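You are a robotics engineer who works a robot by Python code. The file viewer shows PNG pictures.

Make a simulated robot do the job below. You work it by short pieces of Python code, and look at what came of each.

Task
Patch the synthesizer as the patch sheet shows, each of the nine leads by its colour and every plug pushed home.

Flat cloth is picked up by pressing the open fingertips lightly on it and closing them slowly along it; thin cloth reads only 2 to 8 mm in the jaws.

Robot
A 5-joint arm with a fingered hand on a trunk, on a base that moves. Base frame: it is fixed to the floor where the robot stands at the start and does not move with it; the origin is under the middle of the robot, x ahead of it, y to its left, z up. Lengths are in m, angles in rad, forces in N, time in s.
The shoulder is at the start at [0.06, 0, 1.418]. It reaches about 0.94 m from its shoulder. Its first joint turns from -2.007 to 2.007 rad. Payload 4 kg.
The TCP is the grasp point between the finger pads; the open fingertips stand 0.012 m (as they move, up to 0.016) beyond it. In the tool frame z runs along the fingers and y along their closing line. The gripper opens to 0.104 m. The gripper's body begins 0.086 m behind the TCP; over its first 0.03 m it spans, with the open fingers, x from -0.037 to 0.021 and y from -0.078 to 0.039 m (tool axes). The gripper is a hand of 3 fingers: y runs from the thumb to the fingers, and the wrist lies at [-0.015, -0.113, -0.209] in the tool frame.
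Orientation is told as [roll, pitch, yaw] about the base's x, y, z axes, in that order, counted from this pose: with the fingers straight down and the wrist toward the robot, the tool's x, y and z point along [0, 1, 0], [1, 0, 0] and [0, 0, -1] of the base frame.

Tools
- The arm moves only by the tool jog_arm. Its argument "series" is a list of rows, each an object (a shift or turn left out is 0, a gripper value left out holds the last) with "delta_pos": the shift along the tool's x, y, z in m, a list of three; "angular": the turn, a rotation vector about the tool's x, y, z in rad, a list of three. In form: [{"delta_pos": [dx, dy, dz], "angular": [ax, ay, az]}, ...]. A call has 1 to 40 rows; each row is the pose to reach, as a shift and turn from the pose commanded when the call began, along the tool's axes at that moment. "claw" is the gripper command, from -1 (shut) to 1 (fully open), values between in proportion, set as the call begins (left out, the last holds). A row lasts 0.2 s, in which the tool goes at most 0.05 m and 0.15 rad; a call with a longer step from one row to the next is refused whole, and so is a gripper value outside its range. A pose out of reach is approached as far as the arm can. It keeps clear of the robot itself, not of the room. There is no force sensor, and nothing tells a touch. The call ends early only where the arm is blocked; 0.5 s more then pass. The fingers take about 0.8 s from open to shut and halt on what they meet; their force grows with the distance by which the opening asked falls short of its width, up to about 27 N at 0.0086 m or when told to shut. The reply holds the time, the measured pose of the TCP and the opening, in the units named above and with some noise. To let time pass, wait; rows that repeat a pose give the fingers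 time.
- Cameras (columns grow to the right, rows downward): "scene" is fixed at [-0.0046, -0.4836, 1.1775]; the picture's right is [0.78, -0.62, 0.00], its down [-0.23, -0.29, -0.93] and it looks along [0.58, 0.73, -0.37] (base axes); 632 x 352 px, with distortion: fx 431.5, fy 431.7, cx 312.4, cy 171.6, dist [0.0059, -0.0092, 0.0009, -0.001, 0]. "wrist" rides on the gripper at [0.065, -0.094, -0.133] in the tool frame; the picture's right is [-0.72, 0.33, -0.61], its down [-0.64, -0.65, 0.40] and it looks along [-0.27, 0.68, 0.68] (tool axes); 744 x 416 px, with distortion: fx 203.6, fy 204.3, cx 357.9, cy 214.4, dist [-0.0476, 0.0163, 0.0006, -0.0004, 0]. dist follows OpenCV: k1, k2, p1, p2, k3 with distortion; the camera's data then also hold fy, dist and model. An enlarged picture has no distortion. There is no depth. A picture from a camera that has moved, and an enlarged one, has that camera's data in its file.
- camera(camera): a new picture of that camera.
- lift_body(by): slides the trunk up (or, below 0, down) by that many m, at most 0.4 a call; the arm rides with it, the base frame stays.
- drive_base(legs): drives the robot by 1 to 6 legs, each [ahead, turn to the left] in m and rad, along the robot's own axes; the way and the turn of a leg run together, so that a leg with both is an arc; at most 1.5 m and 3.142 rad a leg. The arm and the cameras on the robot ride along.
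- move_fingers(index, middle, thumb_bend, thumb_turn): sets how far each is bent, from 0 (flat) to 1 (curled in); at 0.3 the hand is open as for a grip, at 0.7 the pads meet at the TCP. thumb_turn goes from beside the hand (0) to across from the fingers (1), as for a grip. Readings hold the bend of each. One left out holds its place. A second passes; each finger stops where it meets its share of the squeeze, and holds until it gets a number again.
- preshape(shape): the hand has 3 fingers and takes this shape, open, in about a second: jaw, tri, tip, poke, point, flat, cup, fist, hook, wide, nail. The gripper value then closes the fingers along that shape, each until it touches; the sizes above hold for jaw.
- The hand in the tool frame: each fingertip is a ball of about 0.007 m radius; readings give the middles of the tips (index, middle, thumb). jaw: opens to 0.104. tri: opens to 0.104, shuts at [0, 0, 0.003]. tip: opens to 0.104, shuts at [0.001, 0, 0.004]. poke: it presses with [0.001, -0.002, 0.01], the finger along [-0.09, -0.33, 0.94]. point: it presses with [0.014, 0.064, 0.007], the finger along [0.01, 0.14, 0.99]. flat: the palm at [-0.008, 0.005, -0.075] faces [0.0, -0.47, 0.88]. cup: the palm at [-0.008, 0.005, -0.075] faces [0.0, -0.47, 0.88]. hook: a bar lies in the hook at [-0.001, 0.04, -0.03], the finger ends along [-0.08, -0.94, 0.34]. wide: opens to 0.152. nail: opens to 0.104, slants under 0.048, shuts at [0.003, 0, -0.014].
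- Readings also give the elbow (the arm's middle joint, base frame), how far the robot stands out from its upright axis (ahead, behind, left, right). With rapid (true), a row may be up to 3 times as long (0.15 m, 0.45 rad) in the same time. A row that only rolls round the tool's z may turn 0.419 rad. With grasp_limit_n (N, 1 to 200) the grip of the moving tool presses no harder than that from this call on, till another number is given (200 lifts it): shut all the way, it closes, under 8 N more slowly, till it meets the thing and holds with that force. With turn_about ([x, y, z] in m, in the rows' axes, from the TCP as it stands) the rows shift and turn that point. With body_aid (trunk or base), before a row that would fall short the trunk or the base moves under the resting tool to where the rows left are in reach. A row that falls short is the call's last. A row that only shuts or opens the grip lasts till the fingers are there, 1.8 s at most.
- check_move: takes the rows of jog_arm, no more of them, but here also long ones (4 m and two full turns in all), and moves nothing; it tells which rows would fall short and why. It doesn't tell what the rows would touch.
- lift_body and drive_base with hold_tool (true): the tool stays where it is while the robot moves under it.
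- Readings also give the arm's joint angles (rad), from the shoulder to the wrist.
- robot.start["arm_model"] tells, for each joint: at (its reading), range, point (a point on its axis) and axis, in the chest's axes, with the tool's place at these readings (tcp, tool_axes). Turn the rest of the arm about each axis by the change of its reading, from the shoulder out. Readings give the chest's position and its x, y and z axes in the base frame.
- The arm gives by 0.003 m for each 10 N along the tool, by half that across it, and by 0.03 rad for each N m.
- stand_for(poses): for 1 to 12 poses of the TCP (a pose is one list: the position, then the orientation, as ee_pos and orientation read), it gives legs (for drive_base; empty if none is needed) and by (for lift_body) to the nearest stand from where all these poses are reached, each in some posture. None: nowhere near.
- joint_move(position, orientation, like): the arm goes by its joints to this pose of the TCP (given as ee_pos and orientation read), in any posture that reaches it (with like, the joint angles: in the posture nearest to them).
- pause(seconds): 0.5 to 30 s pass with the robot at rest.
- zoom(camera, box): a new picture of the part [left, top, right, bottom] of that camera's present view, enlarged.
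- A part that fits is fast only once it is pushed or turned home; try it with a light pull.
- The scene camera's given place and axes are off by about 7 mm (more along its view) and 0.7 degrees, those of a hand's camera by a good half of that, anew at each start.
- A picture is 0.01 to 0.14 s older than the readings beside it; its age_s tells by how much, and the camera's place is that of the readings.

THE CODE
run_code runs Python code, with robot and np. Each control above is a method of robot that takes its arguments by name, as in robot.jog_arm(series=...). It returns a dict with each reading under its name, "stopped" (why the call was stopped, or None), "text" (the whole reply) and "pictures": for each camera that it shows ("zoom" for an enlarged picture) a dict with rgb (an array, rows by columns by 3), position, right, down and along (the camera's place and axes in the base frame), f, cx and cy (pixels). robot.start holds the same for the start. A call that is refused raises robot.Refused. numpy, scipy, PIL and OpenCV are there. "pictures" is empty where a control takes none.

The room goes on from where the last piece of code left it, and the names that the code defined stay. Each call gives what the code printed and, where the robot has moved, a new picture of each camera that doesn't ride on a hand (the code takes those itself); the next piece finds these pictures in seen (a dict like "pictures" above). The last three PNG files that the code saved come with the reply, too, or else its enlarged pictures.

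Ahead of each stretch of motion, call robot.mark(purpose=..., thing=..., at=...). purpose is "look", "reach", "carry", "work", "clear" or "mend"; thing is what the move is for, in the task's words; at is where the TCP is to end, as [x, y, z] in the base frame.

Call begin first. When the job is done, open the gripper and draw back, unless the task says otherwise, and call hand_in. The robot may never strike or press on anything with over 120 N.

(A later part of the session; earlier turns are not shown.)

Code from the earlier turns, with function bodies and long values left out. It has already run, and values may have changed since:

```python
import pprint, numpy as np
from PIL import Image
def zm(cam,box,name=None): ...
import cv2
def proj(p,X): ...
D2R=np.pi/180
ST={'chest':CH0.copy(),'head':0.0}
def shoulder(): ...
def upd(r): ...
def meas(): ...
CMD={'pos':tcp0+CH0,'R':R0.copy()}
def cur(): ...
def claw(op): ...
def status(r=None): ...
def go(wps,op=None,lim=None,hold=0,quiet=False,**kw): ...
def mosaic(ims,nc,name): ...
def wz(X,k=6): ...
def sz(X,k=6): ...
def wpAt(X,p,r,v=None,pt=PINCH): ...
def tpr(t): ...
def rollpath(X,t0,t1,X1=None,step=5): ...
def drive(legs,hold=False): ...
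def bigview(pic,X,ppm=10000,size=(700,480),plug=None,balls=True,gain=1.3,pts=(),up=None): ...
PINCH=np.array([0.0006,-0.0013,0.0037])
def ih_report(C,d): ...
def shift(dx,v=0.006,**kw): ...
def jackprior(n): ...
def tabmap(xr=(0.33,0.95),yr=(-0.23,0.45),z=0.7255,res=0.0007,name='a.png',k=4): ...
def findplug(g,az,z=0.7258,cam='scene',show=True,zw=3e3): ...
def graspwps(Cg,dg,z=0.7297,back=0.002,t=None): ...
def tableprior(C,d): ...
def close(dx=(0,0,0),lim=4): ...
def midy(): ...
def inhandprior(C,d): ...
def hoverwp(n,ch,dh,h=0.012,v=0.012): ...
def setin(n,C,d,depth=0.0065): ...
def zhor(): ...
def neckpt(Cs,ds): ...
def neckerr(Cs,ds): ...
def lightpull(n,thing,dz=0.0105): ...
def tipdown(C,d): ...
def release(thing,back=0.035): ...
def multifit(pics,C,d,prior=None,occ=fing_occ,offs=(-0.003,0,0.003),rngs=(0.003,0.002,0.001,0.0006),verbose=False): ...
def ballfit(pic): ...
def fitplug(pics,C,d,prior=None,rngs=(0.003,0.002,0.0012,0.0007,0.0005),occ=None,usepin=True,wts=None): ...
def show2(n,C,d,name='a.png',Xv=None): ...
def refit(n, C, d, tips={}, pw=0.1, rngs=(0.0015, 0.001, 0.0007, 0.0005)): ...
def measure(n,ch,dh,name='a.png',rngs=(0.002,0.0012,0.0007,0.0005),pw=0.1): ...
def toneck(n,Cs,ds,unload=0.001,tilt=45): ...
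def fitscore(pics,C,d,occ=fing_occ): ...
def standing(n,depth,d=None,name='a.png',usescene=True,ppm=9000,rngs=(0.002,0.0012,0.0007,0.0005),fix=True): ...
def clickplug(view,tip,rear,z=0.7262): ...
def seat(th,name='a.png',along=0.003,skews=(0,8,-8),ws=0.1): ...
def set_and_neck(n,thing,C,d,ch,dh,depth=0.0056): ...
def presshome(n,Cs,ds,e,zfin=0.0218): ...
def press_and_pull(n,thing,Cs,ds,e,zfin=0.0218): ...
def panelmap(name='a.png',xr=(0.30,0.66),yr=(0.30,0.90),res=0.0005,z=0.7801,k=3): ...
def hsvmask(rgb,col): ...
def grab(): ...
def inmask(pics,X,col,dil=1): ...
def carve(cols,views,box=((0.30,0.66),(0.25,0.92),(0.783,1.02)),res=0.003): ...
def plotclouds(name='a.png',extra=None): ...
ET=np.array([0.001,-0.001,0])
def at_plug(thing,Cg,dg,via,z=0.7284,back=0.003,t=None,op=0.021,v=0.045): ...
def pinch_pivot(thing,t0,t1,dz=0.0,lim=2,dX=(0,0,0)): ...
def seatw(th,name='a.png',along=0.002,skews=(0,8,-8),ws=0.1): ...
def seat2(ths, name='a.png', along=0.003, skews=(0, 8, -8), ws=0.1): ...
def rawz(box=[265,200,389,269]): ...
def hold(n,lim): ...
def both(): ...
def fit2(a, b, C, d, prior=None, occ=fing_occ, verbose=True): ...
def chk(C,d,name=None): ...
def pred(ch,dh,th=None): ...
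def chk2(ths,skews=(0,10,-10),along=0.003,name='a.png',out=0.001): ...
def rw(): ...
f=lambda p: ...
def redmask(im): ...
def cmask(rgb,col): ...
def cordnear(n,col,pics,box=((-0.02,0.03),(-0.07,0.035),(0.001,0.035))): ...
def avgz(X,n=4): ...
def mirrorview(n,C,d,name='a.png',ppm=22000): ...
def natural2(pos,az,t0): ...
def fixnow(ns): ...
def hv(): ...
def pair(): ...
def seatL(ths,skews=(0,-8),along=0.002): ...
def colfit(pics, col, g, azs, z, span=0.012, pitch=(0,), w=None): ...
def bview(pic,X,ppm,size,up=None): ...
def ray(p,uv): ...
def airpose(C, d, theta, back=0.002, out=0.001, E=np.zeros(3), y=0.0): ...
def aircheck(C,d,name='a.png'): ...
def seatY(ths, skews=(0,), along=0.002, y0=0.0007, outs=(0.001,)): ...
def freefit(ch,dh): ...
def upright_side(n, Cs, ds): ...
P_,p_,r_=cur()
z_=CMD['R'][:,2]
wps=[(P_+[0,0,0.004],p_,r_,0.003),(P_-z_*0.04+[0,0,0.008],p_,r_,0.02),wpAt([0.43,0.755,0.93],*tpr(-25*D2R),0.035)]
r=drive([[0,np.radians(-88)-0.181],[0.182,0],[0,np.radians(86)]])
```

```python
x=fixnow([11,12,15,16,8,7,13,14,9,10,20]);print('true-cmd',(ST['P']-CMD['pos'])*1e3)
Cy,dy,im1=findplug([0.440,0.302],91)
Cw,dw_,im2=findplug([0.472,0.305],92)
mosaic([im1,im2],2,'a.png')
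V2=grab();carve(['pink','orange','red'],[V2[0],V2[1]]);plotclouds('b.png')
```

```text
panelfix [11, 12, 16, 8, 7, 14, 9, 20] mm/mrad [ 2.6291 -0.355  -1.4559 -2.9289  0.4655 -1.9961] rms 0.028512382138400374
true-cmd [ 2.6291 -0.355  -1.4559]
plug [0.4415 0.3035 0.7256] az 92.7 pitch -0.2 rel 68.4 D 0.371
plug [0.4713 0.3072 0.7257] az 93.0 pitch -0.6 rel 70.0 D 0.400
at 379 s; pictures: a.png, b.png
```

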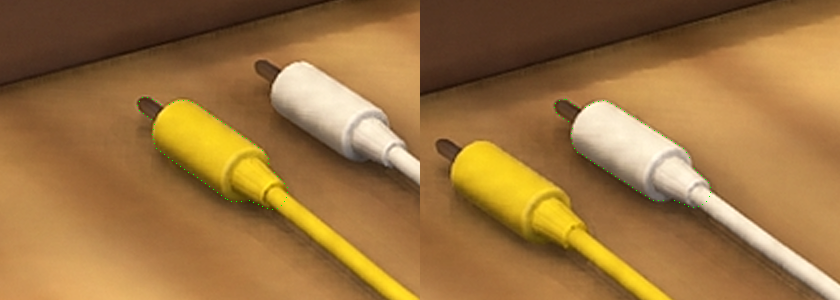

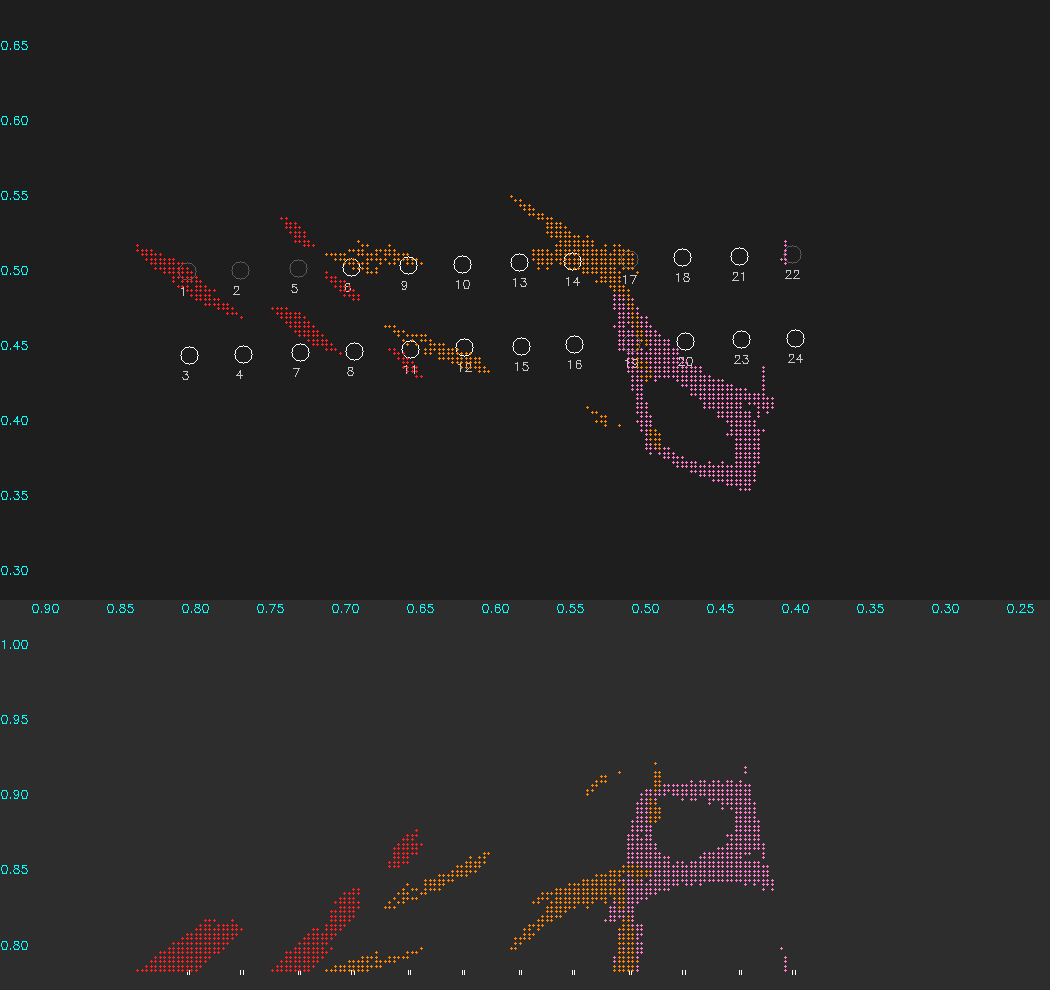

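```python
BIAS=np.array([0.065,-0.094,-0.137]);BIAS=BIAS/np.linalg.norm(BIAS)*0.0024   # the size-based fit reads this much too far from the camera
def infit(ch,dh,prior=None):
    P,R=meas();ST['P'],ST['R']=P,R
    C0=P+R@ch;a=wz(C0);C,d=multifit([a],C0,R@dh,prior=prior,rngs=(0.004,0.003,0.002,0.001,0.0006,0.0004))
    s=fitscore([a],C,d);im=bigview(a,C,9000,(620,420),plug=(C,d));C=C+R@BIAS
    print('infit %.3f'%s,'C',C,'pinch',P+R@PINCH,end=' ');ch,dh=ih_report(C,d);return C,d,ch,dh,im
Xg,tn,_=graspwps(Cy-ET,dy,z=0.7286,back=0.003);print(tn/D2R)
robot.mark(purpose='reach',thing='yellow lead, first plug',at=[float(v) for v in Xg])
wps=[wpAt([0.36,0.38,0.935],*tpr(0.0)),wpAt([0.425,0.305,0.83],*tpr(tn)),wpAt(Xg+[-0.002,0,0.022],*tpr(tn),0.03)]
r=go(wps,op=0.016,lim=4,v=0.045,w=0.13,rnd=0.9)
P,R=meas();ST['P'],ST['R']=P,R
C,d,ch,dh,im=infit(R.T@(Cy-P),R.T@dy,prior=lambda C,d:[d[2]*30]);print(r['chest axes'])
mosaic([im,bigview(sz(Cy),Cy+[0,0,0.008],9000,(620,420),plug=(Cy,dy))],2,'a.png')
```

```text
13.449365739089284
t 383.1 stopped None open 0.0131 bend [0.63, 0.93, 0.65, 1.0] chest [0.043, 0.1536, 1.2817]
 cmd [0.4389 0.3006 0.7543] meas [0.4379 0.301  0.7541] err mm [-1.0404  0.3459 -0.1669] rot mrad [-2.0424  5.8146 -0.5582] ee-meas [-1.1054  1.31   -0.6287]
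 tips [[0.0009, 0.0149, 0.0042], [-0.0085, -0.0038, -0.0474], [0.0007, -0.0162, 0.0034]]
infit 0.956 C [0.4415 0.3025 0.7248] pinch [0.4365 0.3024 0.7507] in hand: theta 76.9 skew 0.1 along -0.2 out 25.8 y 5.2
[[0.999, -0.0436, 0.0], [0.0436, 0.999, -0.0002], [0.0, 0.0002, 1.0]]
at 383 s; pictures: scene, a.png
```

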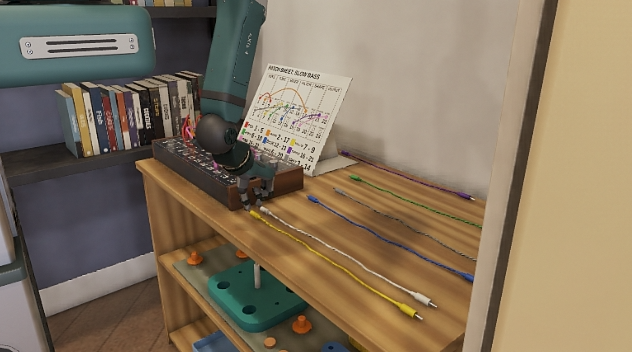

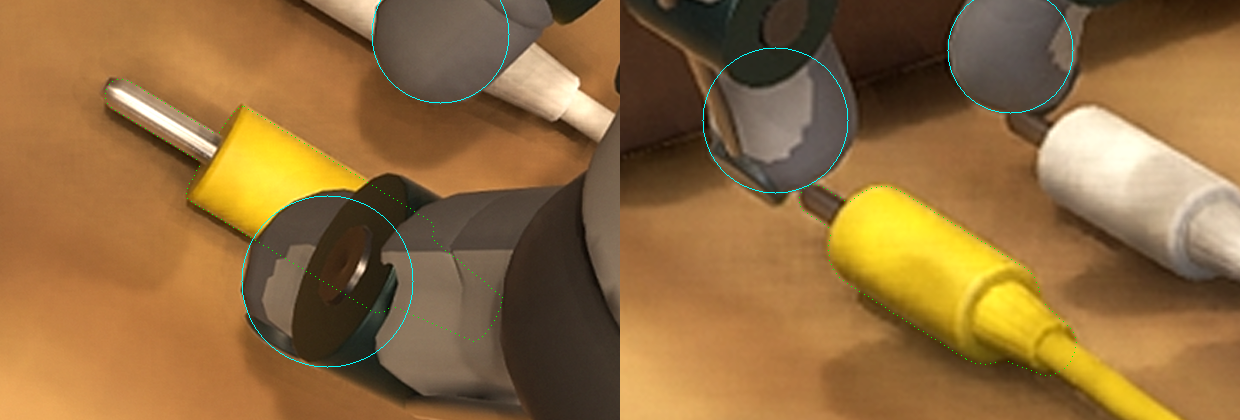

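```python
def todelta(ch,dh,along=0.0025,out=0.002,y=0.001):
    # hand shift (base frame) that brings the plug to the wanted place in the pinch
    n=np.cross(dh,[0,1,0]);n/=np.linalg.norm(n);n=n*np.sign(n[2])
    return CMD['R']@(ch-(PINCH+along*dh+out*n+[0,y,0]))
dl=todelta(ch,dh,out=0.0023,y=0.0018);print(dl)
P_,p_,r_=cur()
r=go([(P_+dl+[0,0,0.011],p_,r_,0.012),(P_+dl,p_,r_,0.005)],rnd=0.5)
C,d,ch,dh,im=infit(PINCH+0.0025*dh+[0,0.0018,0.002],dh,prior=lambda C,d:[d[2]*30]);print(r['chest axes'])
mosaic([im,bigview(sz(Cy),Cy+[0,0,0.004],9000,(620,420),plug=(Cy,dy))],2,'a.png')
```

```text
[ 0.0035 -0.0024 -0.0236]
t 384.4 stopped None open 0.0133 bend [0.63, 0.93, 0.65, 1.0] chest [0.0428, 0.1535, 1.2817]
 cmd [0.4424 0.2983 0.7307] meas [0.442  0.2976 0.7331] err mm [-0.3787 -0.6819  2.3645] rot mrad [-2.248   5.205  -0.4989] ee-meas [-0.8353  0.9221 -1.3966]
 tips [[0.0009, 0.0149, 0.0042], [-0.0085, -0.0038, -0.0474], [0.0007, -0.0162, 0.0034]]
infit 0.919 C [0.4404 0.3018 0.7281] pinch [0.4407 0.299  0.7296] in hand: theta 75.6 skew -0.1 along 2.8 out 1.5 y -0.1
[[0.999, -0.0436, 0.0002], [0.0436, 0.999, 0.0], [-0.0002, 0.0, 1.0]]
at 384 s; pictures: scene, a.png
```

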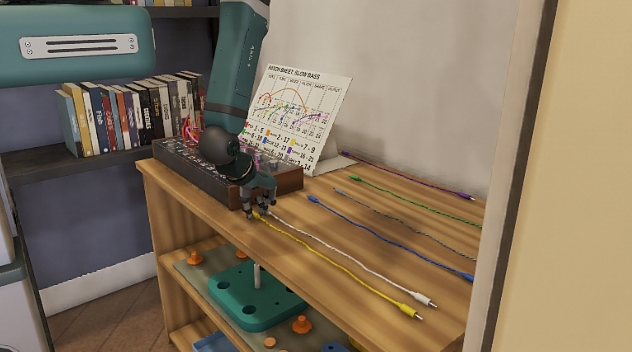

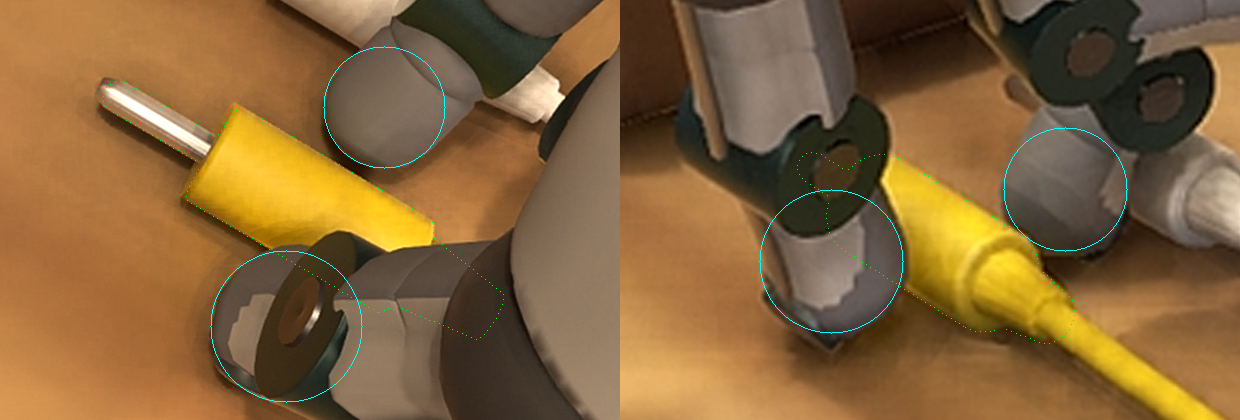

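```python
r=close([0,0,0.0016],lim=2);print(r['chest axes'])
C,d,ch,dh,im0=seatY([76*D2R],outs=(0.002,),along=0.003,y0=0.0007)
if r['opening']>0.007:
    Xp=CMD['pos']+CMD['R']@PINCH
    robot.mark(purpose='work',thing='yellow plug, turned in the pinch',at=[float(v) for v in Xp+[-0.012,0,0]])
    r=go(rollpath(Xp,tn,50*D2R,X1=Xp+[-0.012,0.003,-0.0003]),w=0.125);print(r['chest axes'])
    C,d,ch,dh,im1=seatY([40*D2R],skews=(0,-8),outs=(0.002,),along=0.003,y0=0.0007)
    mosaic([im0,im1],2,'a.png')
else: mosaic([im0],1,'a.png')
```

```text
t 385.5 stopped None open 0.0076 bend [0.67, 0.95, 0.67, 1.0] chest [0.043, 0.1536, 1.2816]
 cmd [0.4424 0.2983 0.7323] meas [0.4421 0.2977 0.7331] err mm [-0.3625 -0.5959  0.8124] rot mrad [-2.4806  5.7895 -0.3732] ee-meas [-0.8515  0.9361 -1.3445]
 tips [[0.0005, 0.0094, 0.0035], [-0.0086, -0.0037, -0.0504], [-0.0003, -0.0125, 0.0035]]
[[0.999, -0.0436, 0.0], [0.0436, 0.999, -0.0001], [0.0, 0.0001, 1.0]]
score 0.93 in hand: theta 69.0 skew 4.0 along 3.4 out 2.5 y 0.6
t 387.5 stopped None open 0.0072 bend [0.67, 0.95, 0.67, 1.0] chest [0.043, 0.1535, 1.2816]
 cmd [0.4287 0.2992 0.7305] meas [0.4275 0.2979 0.7328] err mm [-1.2011 -1.2558  2.3497] rot mrad [-0.4017  1.4754 -1.7669] ee-meas [ 0.1511  0.3591 -1.4417]
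 tips [[0.0005, 0.0094, 0.0035], [-0.0086, -0.0037, -0.0504], [-0.0005, -0.0122, 0.0031]]
[[0.999, -0.0436, 0.0], [0.0436, 0.999, -0.0001], [0.0, 0.0001, 1.0]]
score 0.89 in hand: theta 33.2 skew -1.2 along 4.3 out 3.0 y 0.8
at 387 s; pictures: scene, a.png
```

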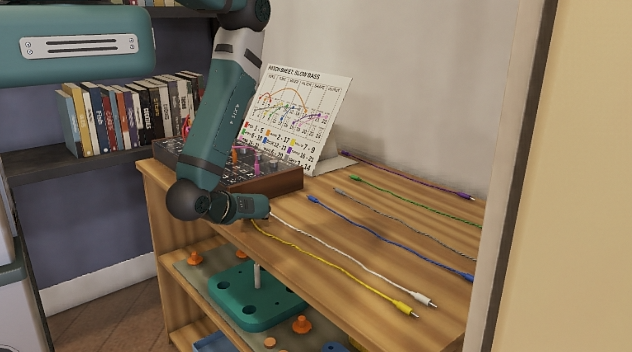

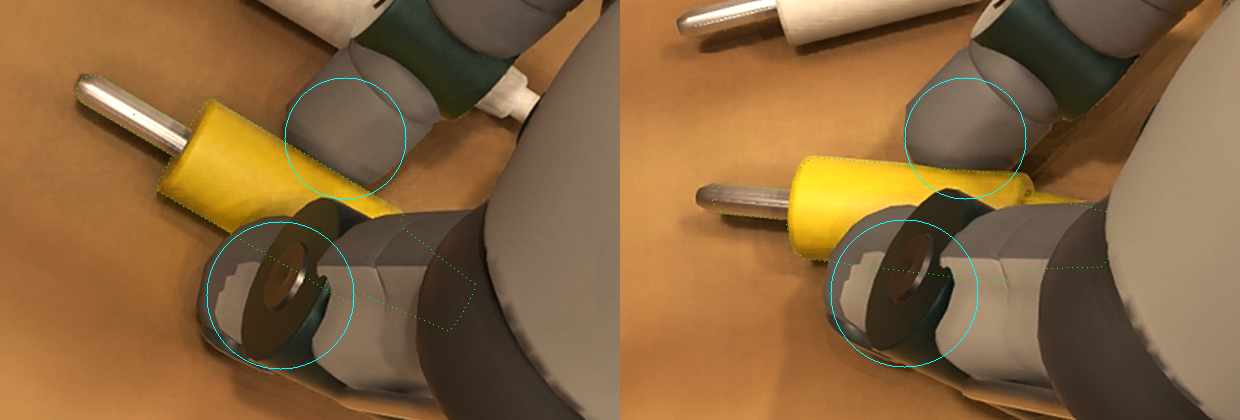

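```python
def seatT(th,y0=0.0007,along=0.003,flat=30):
    # plug lying flat on a surface, midway between the pads
    P,R=meas();ST['P'],ST['R']=P,R
    Xt=P+R@PINCH;a=wz(Xt);cands=[]
    pr=lambda C,d:[((R.T@(C-P))[1]-PINCH[1]-y0-(R.T@d)[1]*((R.T@(C-P)-PINCH)@(R.T@d)))*3e3,d[2]*flat]
    o=R@np.array([-np.cos(th),0,np.sin(th)])*np.sign(th)
    for sk in (0,-7):
        d0=R@np.array([np.sin(th),np.tan(sk*D2R),np.cos(th)]);d0/=np.linalg.norm(d0)
        C,d=multifit([a],Xt+along*d0+0.002*o+y0*R[:,1],d0,prior=pr,offs=(-0.002,0.002));cands.append((fitscore([a],C,d),C,d))
    s,C,d=max(cands,key=lambda t:t[0]);print('score %.2f'%s,'C',C,end=' ');ch,dh=ih_report(C,d)
    return C,d,ch,dh,bigview(a,Xt,9000,(620,420),plug=(C,d))
C,d,ch,dh,im0=seatT(40*D2R,flat=100)
r=shift([0,0,-0.0015],v=0.003,ease=False,hold=1);print(r['chest axes'])
C,d,ch,dh,im1=seatT(40*D2R,flat=100)
mosaic([im0,im1],2,'a.png')
```

```text
score 0.88 C [0.4299 0.3042 0.7277] in hand: theta 40.2 skew -6.2 along 3.4 out 3.3 y 0.9
t 387.9 stopped None open 0.0073 bend [0.67, 0.95, 0.67, 1.0] chest [0.0427, 0.1533, 1.2817]
 cmd [0.4287 0.2992 0.729 ] meas [0.426  0.2988 0.7318] err mm [-2.7238 -0.4093  2.7669] rot mrad [-0.9716 -0.5865 -2.8634] ee-meas [ 1.5738 -0.3874 -0.8589]
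 tips [[0.0005, 0.0094, 0.0035], [-0.0086, -0.0037, -0.0504], [0.001, -0.0113, 0.0031]]
[[0.999, -0.0436, 0.0002], [0.0436, 0.999, 0.0001], [-0.0002, -0.0001, 1.0]]
score 0.88 C [0.4282 0.3048 0.7276] in hand: theta 40.1 skew -7.0 along 3.1 out 2.2 y 0.9
at 388 s; pictures: scene, a.png
```

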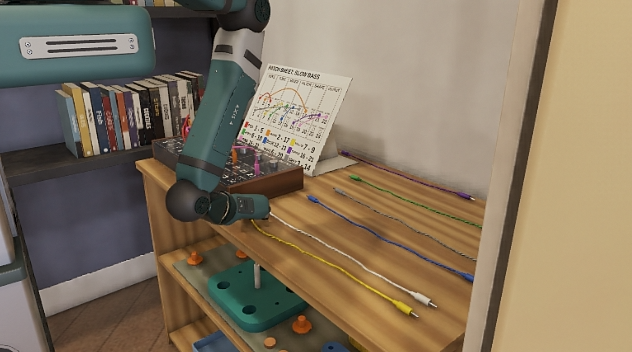

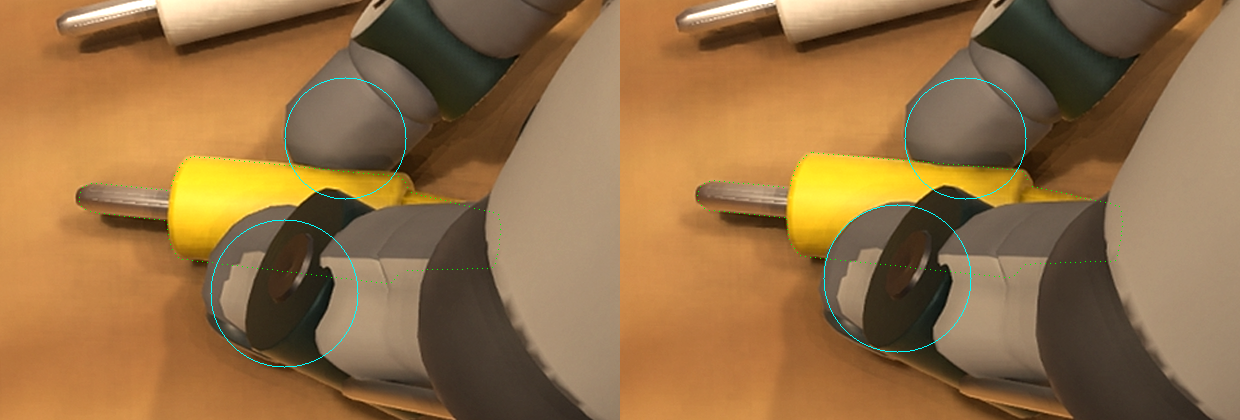

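```python
r=robot.jog_arm(series=[{'delta_pos':[0,0,0]}]*2,claw=claw(0.016),grasp_limit_n=4);upd(r);status(r);print(r['chest axes'])
P,R=meas();ST['P'],ST['R']=P,R;Xt=P+R@PINCH;a=wz(Xt)
C,d=multifit([a],C,d,prior=lambda C_,d_:[(C_[2]-0.7276)*3e3,d_[2]*100]);print(fitscore([a],C,d),C);ih_report(C,d)
mosaic([bigview(a,Xt,9000,(620,420),plug=(C,d))],1,'a.png')
```

```text
t 389.4 stopped None open 0.0149 bend [0.64, 0.95, 0.64, 1.0] chest [0.0427, 0.1533, 1.2817]
 cmd [0.4287 0.2992 0.729 ] meas [0.4258 0.2988 0.7314] err mm [-2.9649 -0.4395  2.4307] rot mrad [-1.6674 -0.326  -2.292 ] ee-meas [ 1.2149  0.5428 -0.7227]
 tips [[-0.0004, 0.015, 0.0044], [-0.0086, -0.0037, -0.0504], [0.001, -0.016, 0.0033]]
[[0.9991, -0.0436, 0.0003], [0.0436, 0.9991, 0.0001], [-0.0003, -0.0001, 1.0]]
0.8865796780914817 [0.428  0.3067 0.7275]
in hand: theta 40.2 skew -15.6 along 4.7 out 2.0 y 1.0
at 389 s; pictures: scene, a.png
```

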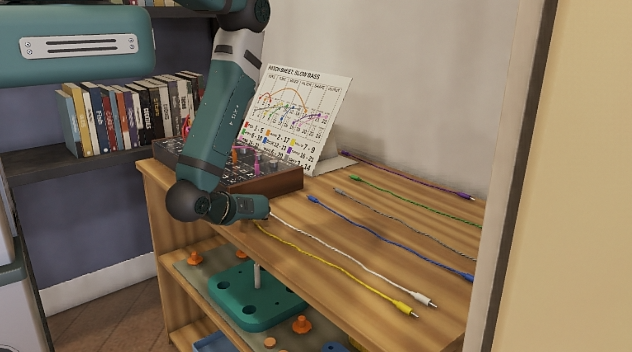

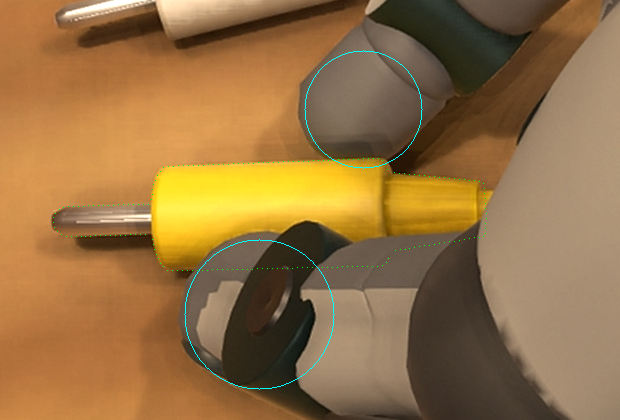

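```python
Xp=CMD['pos']+CMD['R']@PINCH
r=go([wpAt(Xp+[0.0006,0.0015,0.0016],*tpr(44*D2R))],w=0.07,ease=False,quiet=True)
r=close([0,0,0],lim=2);print(r['chest axes'])
C,d,ch,dh,im0=seatT(46*D2R,flat=100)
mosaic([im0],1,'a.png')
```

```text
t 391.8 stopped None open 0.0085 bend [0.67, 0.95, 0.65, 1.0] chest [0.043, 0.1536, 1.2816]
 cmd [0.4289 0.3016 0.7314] meas [0.4278 0.3021 0.732 ] err mm [-1.0949  0.4735  0.6159] rot mrad [-2.8209  3.1611 -0.6867] ee-meas [-0.6717 -0.694  -0.9236]
 tips [[0.0007, 0.0105, 0.0044], [-0.0085, -0.0034, -0.0508], [0.0001, -0.0132, 0.0036]]
[[0.999, -0.0436, 0.0], [0.0436, 0.999, -0.0001], [0.0, 0.0001, 1.0]]
score 0.92 C [0.4293 0.3084 0.7252] in hand: theta 46.3 skew -11.7 along 3.3 out 4.5 y 0.8
at 392 s; pictures: scene, a.png
```

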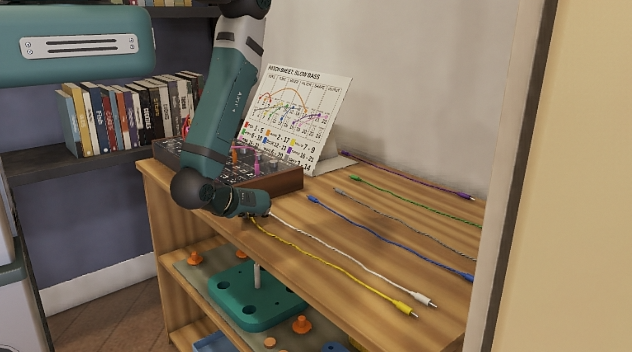

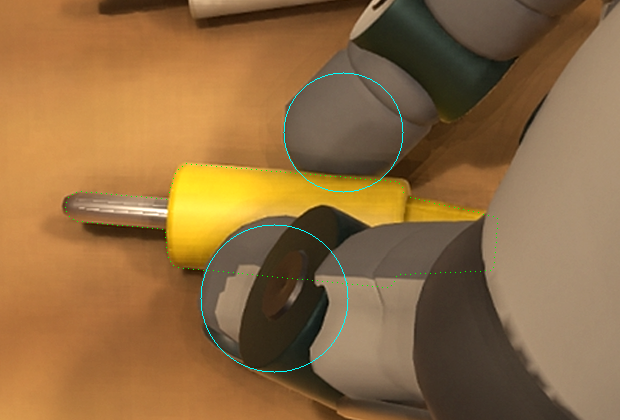

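```python
robot.mark(purpose='carry',thing='yellow lead, first plug to jack 9',at=[float(x) for x in hoverwp(9,ch,dh)[0]])
r=shift([0.002,0,0.010],v=0.005)
C,d,ch,dh,im0=seatY([46*D2R],skews=(-5,-10),outs=(0.003,),along=0.003,y0=0.0)
Xp=CMD['pos']+CMD['R']@PINCH
r=go([wpAt(Xp+[0.003,0,0.012],*tpr(36*D2R))],op=0,lim=5,v=0.01,w=0.07)
C,d,ch,dh,im1=seatY([46*D2R],skews=(-5,-10),outs=(0.003,),along=0.003,y0=0.0)
mosaic([im0,im1],2,'a.png')
```

```text
t 392.9 stopped None open 0.0085 bend [0.67, 0.95, 0.65, 1.0] chest [0.043, 0.1536, 1.2816]
 cmd [0.4309 0.3016 0.7414] meas [0.4303 0.3012 0.7423] err mm [-0.5241 -0.4401  0.8619] rot mrad [-2.9693  2.8257 -1.1438] ee-meas [-1.4425  0.6196 -0.9696]
 tips [[0.0007, 0.0105, 0.0044], [-0.0085, -0.0034, -0.0508], [0.0001, -0.0132, 0.0036]]
score 0.80 in hand: theta 47.5 skew -11.7 along 2.9 out 3.7 y 0.2
t 394.2 stopped None open 0.006 bend [0.67, 0.97, 0.67, 1.0] chest [0.043, 0.1536, 1.2816]
 cmd [0.4335 0.3027 0.7542] meas [0.4327 0.3005 0.7556] err mm [-0.7683 -2.1529  1.379 ] rot mrad [-2.1314  2.6813 -2.9156] ee-meas [ 0.0155  2.5715 -0.2145]
 tips [[0.0007, 0.0105, 0.0044], [-0.0082, -0.0036, -0.0529], [0.0012, -0.0118, 0.0032]]
score 0.79 in hand: theta 49.4 skew -9.3 along 3.5 out 3.9 y 0.2
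at 394 s; pictures: scene, a.png
```

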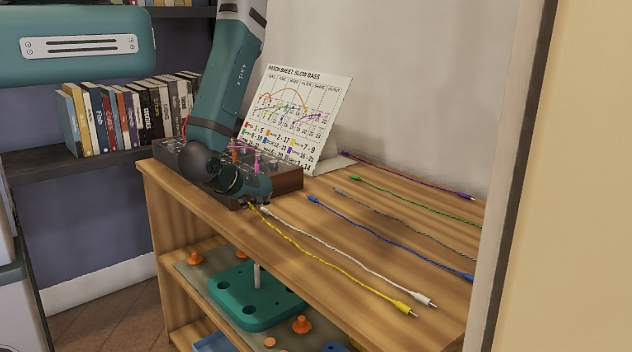

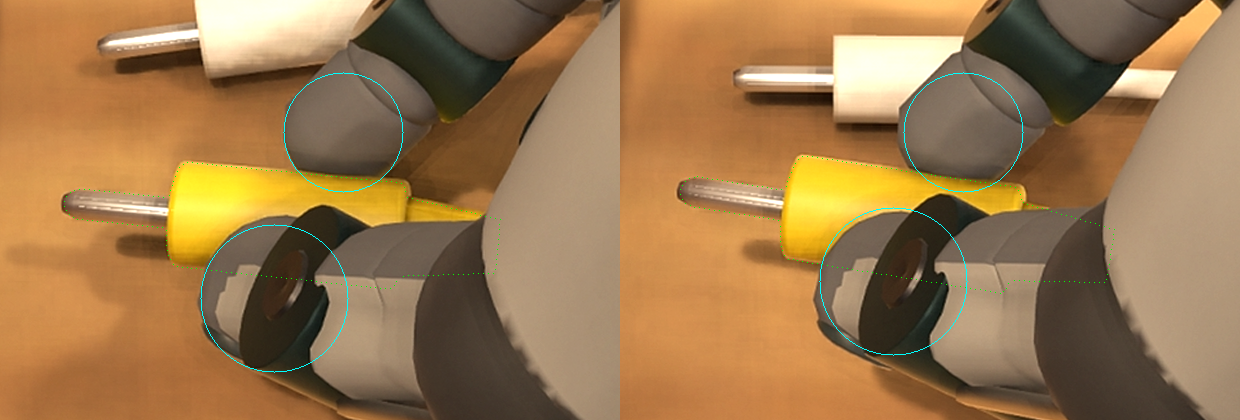

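```python
def cordline(col,xr,ys,z=0.7222,pic=None):
    out=[]
    for y in ys:
        p_=sz([np.mean(xr),y,z]) if pic is None else pic
        xs=np.arange(xr[0],xr[1],0.0003);X=np.c_[xs,np.full_like(xs,y),np.full_like(xs,z)]
        uv=np.round(proj(p_,X)).astype(int);m=hsvmask(p_['rgb'],col);ok=(uv[:,0]>=0)&(uv[:,0]<m.shape[1])&(uv[:,1]>=0)&(uv[:,1]<m.shape[0])
        h=np.zeros(len(xs),bool);h[ok]=m[uv[ok,1],uv[ok,0]]
        out.append((y,xs[h].mean() if h.any() else np.nan,np.ptp(xs[h]) if h.any() else 0))
    return np.array(out)
p_=sz([0.475,0.24,0.7222]);print(cordline('white',(0.46,0.495),[0.27,0.26,0.25,0.24,0.23,0.22,0.20],pic=p_))
Image.fromarray(p_['rgb']).resize((1264,704),Image.LANCZOS).save('a.png')
print(ST['P']+ST['R']@PINCH,CMD['pos']+CMD['R']@PINCH)
```

```text
[[0.27   0.4768 0.0024]
 [0.26   0.477  0.0027]
 [0.25   0.4773 0.0033]
 [0.24   0.4773 0.0027]
 [0.23   0.477  0.0033]
 [0.22   0.4776 0.0027]
 [0.2    0.4791 0.0039]]
[0.4323 0.3035 0.753 ] [0.4331 0.3056 0.7516]
at 394 s; pictures: a.png
```

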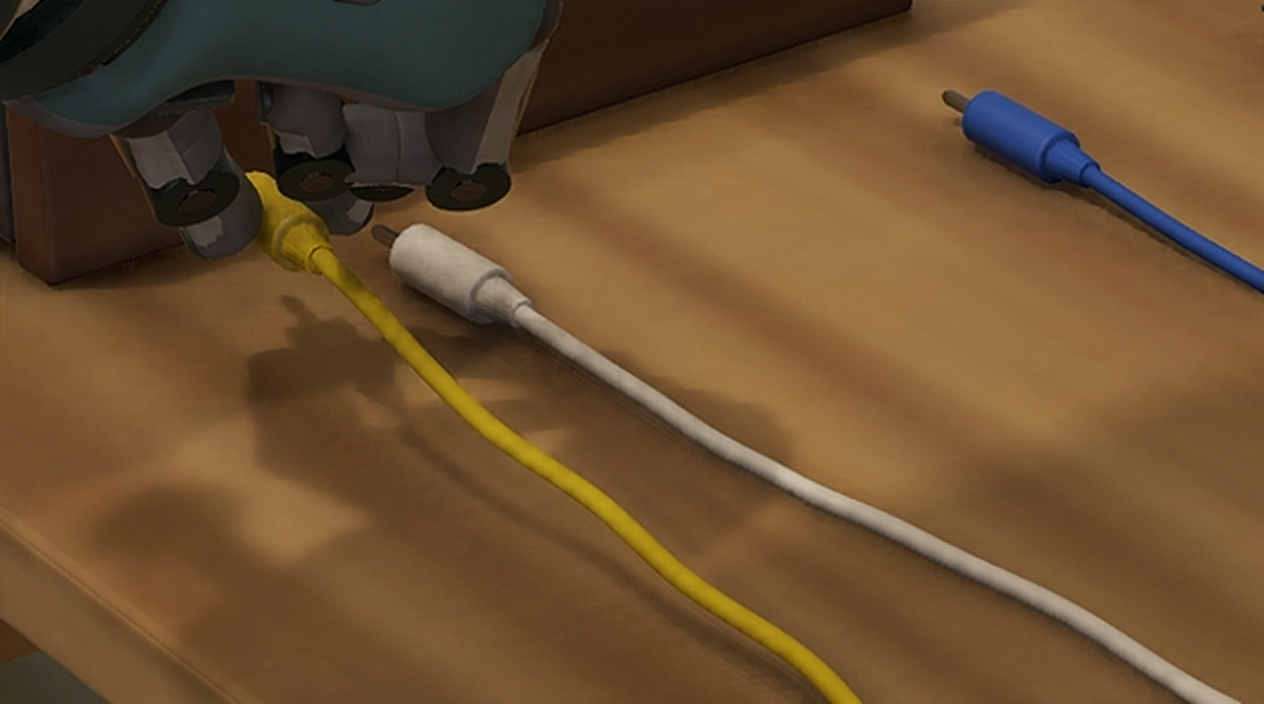

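```python
Xp=CMD['pos']+CMD['R']@PINCH
r=go(rollpath(Xp,36*D2R,-42*D2R,X1=np.array([0.48,0.31,0.785])),v=0.03,w=0.12,rnd=0.6)
C,d,ch,dh,im0=seatY([50*D2R,62*D2R],skews=(0,-8),outs=(0.003,),along=0.003,y0=0.0)
mosaic([im0,cv2.resize(zm('scene',[170,110,450,267])['rgb'],(620,345))],2,'a.png')
```

```text
t 398.5 stopped None open 0.0001 bend [0.69, 0.98, 0.7, 1.0] chest [0.0431, 0.1536, 1.2817]
 cmd [0.4786 0.312  0.7882] meas [0.4775 0.3121 0.7889] err mm [-1.0659  0.1578  0.7158] rot mrad [2.8205 4.9315 1.1086] ee-meas [-0.6466  0.2709 -0.1668]
 tips [[0.0024, 0.0039, 0.0033], [-0.0078, -0.0041, -0.0554], [0.0004, -0.0069, 0.0031]]
score 0.09 in hand: theta 59.6 skew -3.9 along 5.7 out 12.8 y 0.0
at 398 s; pictures: scene, a.png
```

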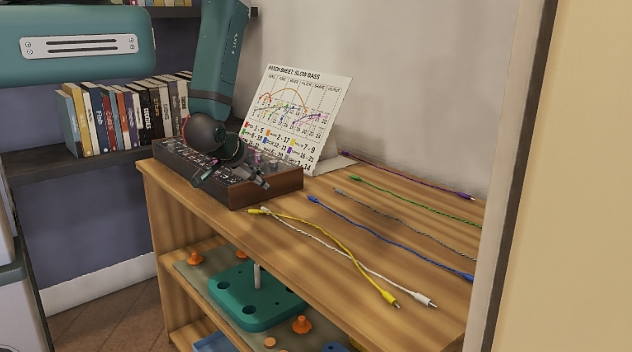

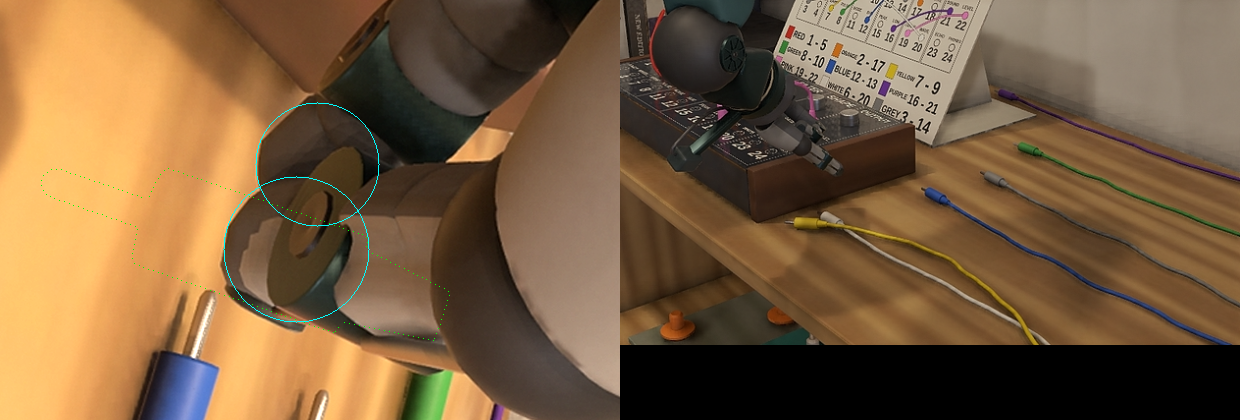

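```python
p_=sz([0.455,0.30,0.728]);Image.fromarray(p_['rgb']).resize((1264,704),Image.LANCZOS).save('a.png')
T=tabmap(xr=(0.33,0.72),yr=(-0.2,0.42),res=0.0005,name='b.png')
```

```text
at 398 s; pictures: a.png, b.png
```

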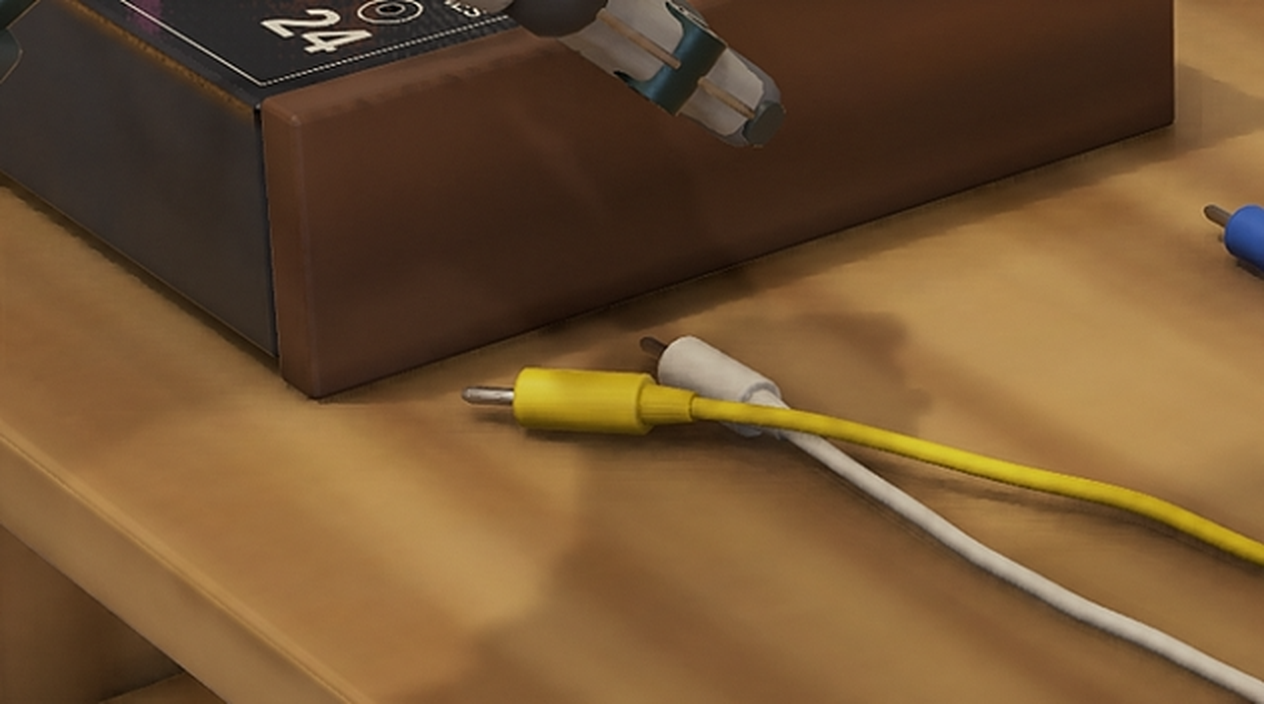

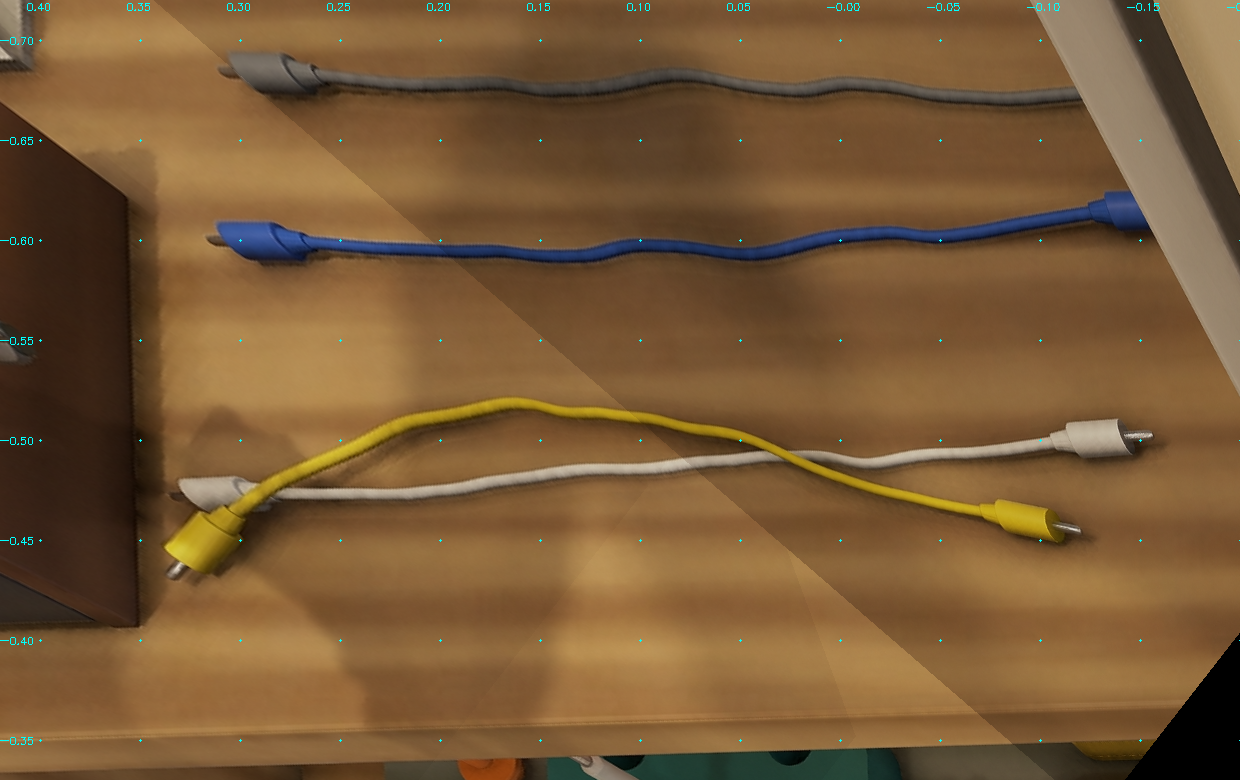

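```python
p_=sz([0.455,0.30,0.728])
C,d=clickplug(p_,(463/2,396/2),(693/2,407/2),z=0.7265)
C,d=multifit([p_],C,d,prior=lambda C,d:[((C+d*0.0127)[2]-0.7257)*3e3,(d[2]+0.09)*10]);print(fitscore([p_],C,d),C,np.arctan2(d[1],d[0])/D2R,np.arcsin(d[2])/D2R)
Cy,dy=C,d
tg=-6*D2R
Xg=Cy-0.003*dy;Xg[2]=0.7286;Xg=Xg-[-0.0005,-0.0005,0.0]
robot.mark(purpose='mend',thing='yellow lead, first plug taken again',at=[float(v) for v in Xg])
X0=CMD['pos']+CMD['R']@PINCH
r=go(rollpath(X0,-42*D2R,tg,X1=Xg+[0.003,-0.006,0.040])+[wpAt(Xg+[0,0,0.020],*tpr(tg),0.015)],op=0.019,lim=4,w=0.13,rnd=0.6)
P,R=meas();ST['P'],ST['R']=P,R
a=wz(Cy);b=sz(Cy);C,d,Cs_,ds_=fit2(a,b,Cy,dy);ch,dh=ih_report(C,d);print(P+R@PINCH)
mosaic([bigview(p_,C,9000,(620,420),plug=(c_,d_)) for p_,c_,d_ in zip((a,b),Cs_,ds_)],2,'a.png')
```

```text
0.8416616711858593 [0.4467 0.3155 0.7271] 121.78213414215972 -7.257774463809276
t 400.9 stopped None open 0.0185 bend [0.62, 0.93, 0.63, 1.0] chest [0.043, 0.1536, 1.2817]
 cmd [0.4489 0.314  0.7524] meas [0.4484 0.3125 0.7522] err mm [-0.493  -1.459  -0.1611] rot mrad [ 2.3005 -0.5757 -1.5525] ee-meas [-0.3686  1.8636  0.8821]
 tips [[0.0017, 0.0159, 0.0038], [-0.0095, -0.0025, -0.0476], [-0.0001, -0.0168, 0.0029]]
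view score 0.89 [0.4464 0.3135 0.7265] az 126.0 pitch -3.5
view score 0.83 [0.4469 0.3157 0.7274] az 120.7 pitch -6.1
joined [0.4454 0.3136 0.7283] miss [0.4 0.4] az 125.5 pitch -3.9 tip [0.4303 0.3349 0.7265]
in hand: theta 92.0 skew -3.7 along 3.7 out 20.0 y -0.4
[0.4472 0.312  0.7485]
at 401 s; pictures: scene, a.png
```

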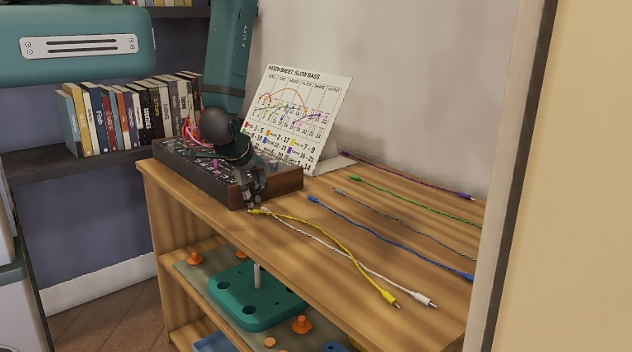

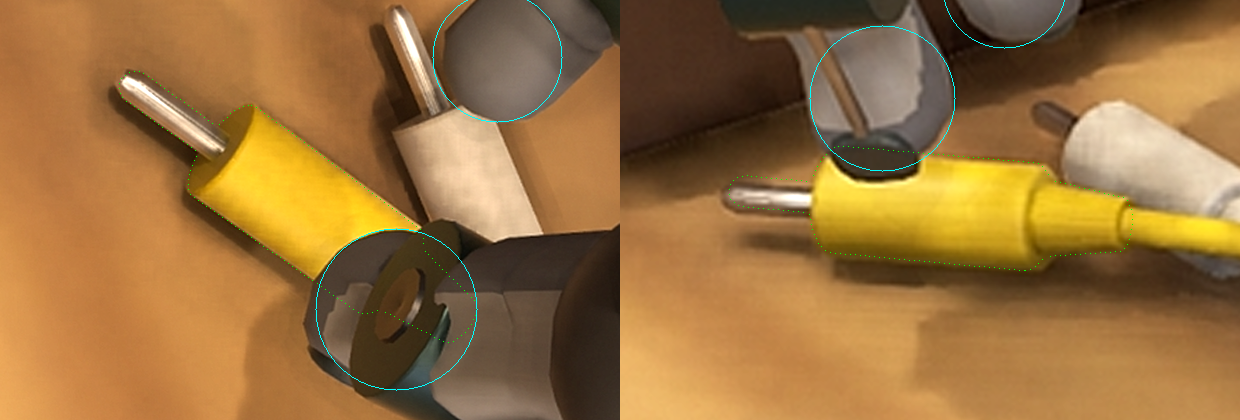

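```python
dl=todelta(ch,dh,along=0.002,out=0.0015,y=0.0016);print(dl)
P_,p_,r_=cur()
r=go([(P_+dl+[0,0,0.013],p_,r_,0.006),(P_+dl,p_,r_,0.005)],op=0.0152,lim=4,rnd=0.5);print(r['chest axes'])
C,d,ch,dh=aircheck(C,d)
```

```text
[-0.002  -0.0008 -0.0185]
t 402.2 stopped None open 0.0128 bend [0.63, 0.93, 0.66, 1.0] chest [0.043, 0.1536, 1.2816]
 cmd [0.4469 0.3132 0.7339] meas [0.4468 0.3134 0.7341] err mm [-0.101   0.2257  0.2344] rot mrad [ 2.3845 -1.1277 -0.3686] ee-meas [-1.8639  1.1974  1.5114]
 tips [[0.0023, 0.0152, 0.0042], [-0.0088, -0.0032, -0.0468], [0.0004, -0.0144, 0.0024]]
[[0.999, -0.0436, 0.0], [0.0436, 0.999, -0.0002], [0.0, 0.0002, 1.0]]
scores 0.89 0.86 C [0.4475 0.3152 0.7266] d [-0.5731  0.8153 -0.0823]
in hand: theta 91.2 skew -3.2 along 1.1 out 3.6 y 2.9
at 402 s; pictures: scene, a.png
```

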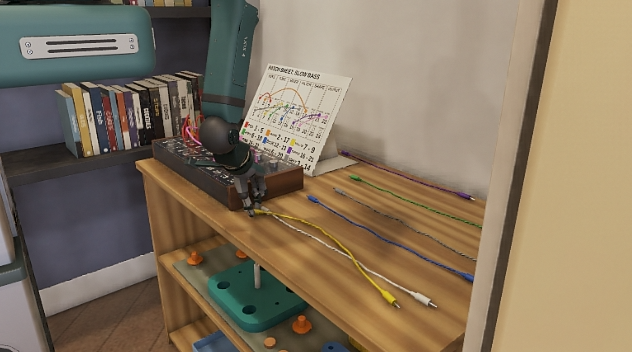

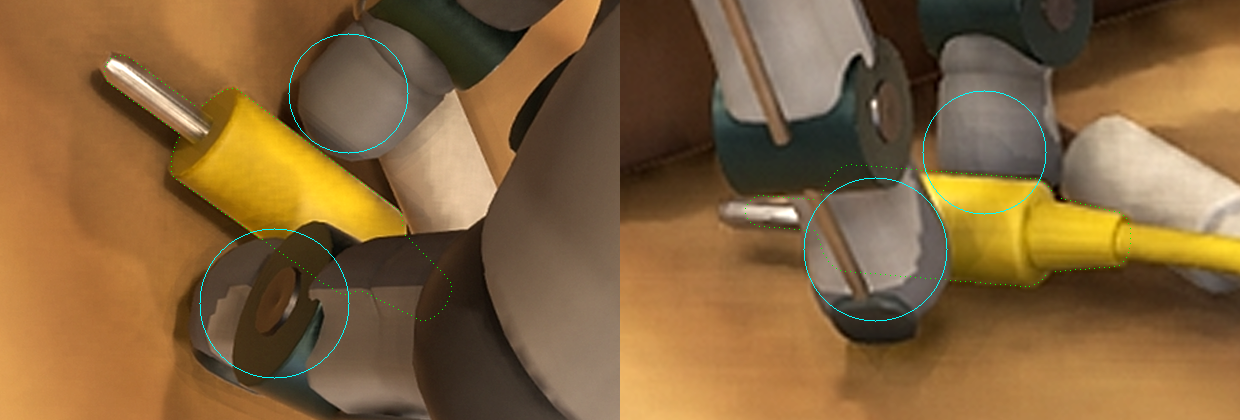

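```python
r=close([0,0,-0.001],lim=2);print(r['chest axes'])
C,d,ch,dh,im0=seatY([91*D2R],skews=(-3,),outs=(0.002,),along=0.002,y0=0.0007)
C1,d1,ch1,dh1,im1=freefit(ch,dh)
mosaic([im0,im1],2,'a.png')
```

```text
t 403.3 stopped None open 0.0079 bend [0.66, 0.95, 0.67, 1.0] chest [0.043, 0.1536, 1.2816]
 cmd [0.4469 0.3132 0.7329] meas [0.4454 0.313  0.7327] err mm [-1.5019 -0.1822 -0.1523] rot mrad [ 2.9091 -1.3092 -1.7957] ee-meas [0.137  0.4053 0.8981]
 tips [[0.0007, 0.011, 0.004], [-0.0087, -0.003, -0.0495], [0.0001, -0.0122, 0.0023]]
[[0.999, -0.0436, 0.0], [0.0436, 0.999, -0.0001], [0.0, 0.0001, 1.0]]
score 0.92 in hand: theta 94.2 skew -5.6 along 1.9 out 1.4 y 1.0
free 0.928 in hand: theta 94.0 skew -5.4 along 1.5 out 2.2 y 1.5
at 403 s; pictures: scene, a.png
```

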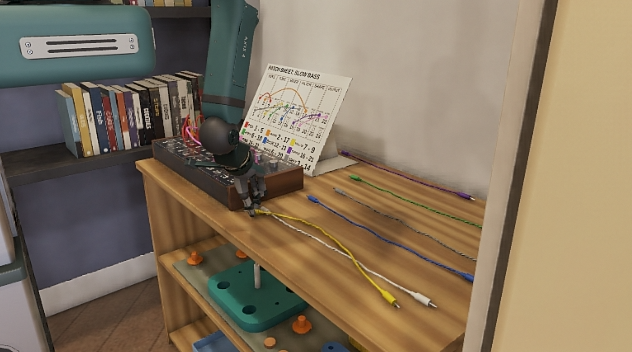

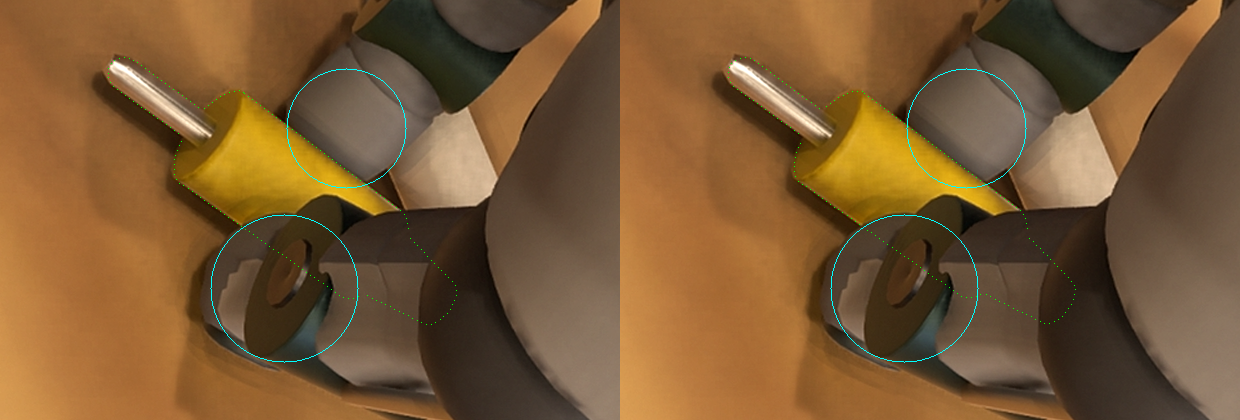

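```python
Xp=CMD['pos']+CMD['R']@PINCH;print(Xp)
X1=np.array([0.535,0.308,0.7294]);X2=np.array([0.56,0.31,0.7290])
robot.mark(purpose='work',thing='yellow plug, turned in the pinch',at=[float(v) for v in X2])
wps=[wpAt(Xp+[0.002,-0.001,0.016],*tpr(tg),0.01),wpAt(X1+[-0.008,0,0.015],*tpr(tg),0.025),wpAt(X1,*tpr(0.0),0.01)]+rollpath(X1,0.0,46*D2R,X1=X2)
r=go(wps,w=0.12,rnd=0.5);print(r['chest axes'])
C,d,ch,dh,im0=seatY([44*D2R],skews=(0,-8),outs=(0.002,),along=0.002,y0=0.0005)
C1,d1,ch1,dh1,im1=seatT(44*D2R,flat=100,y0=0.0005)
mosaic([im0,im1],2,'a.png')
```

```text
[0.4457 0.3127 0.7291]
t 407.5 stopped None open 0.0049 bend [0.66, 0.96, 0.68, 1.0] chest [0.043, 0.1535, 1.2817]
 cmd [0.5596 0.3067 0.7311] meas [0.5583 0.3072 0.7338] err mm [-1.2957  0.5316  2.7061] rot mrad [ 0.7185 -1.9156 -0.0209] ee-meas [-0.2283  0.9889 -2.6446]
 tips [[0.0006, 0.0103, 0.0042], [-0.009, -0.0027, -0.0507], [0.0013, -0.0097, 0.0025]]
[[0.999, -0.0436, 0.0], [0.0436, 0.999, -0.0001], [0.0, 0.0001, 1.0]]
score 0.92 in hand: theta 44.6 skew -5.7 along 2.7 out 2.8 y 0.6
score 0.93 C [0.5604 0.3128 0.729 ] in hand: theta 44.1 skew -5.3 along 2.7 out 2.7 y 0.6
at 407 s; pictures: scene, a.png
```

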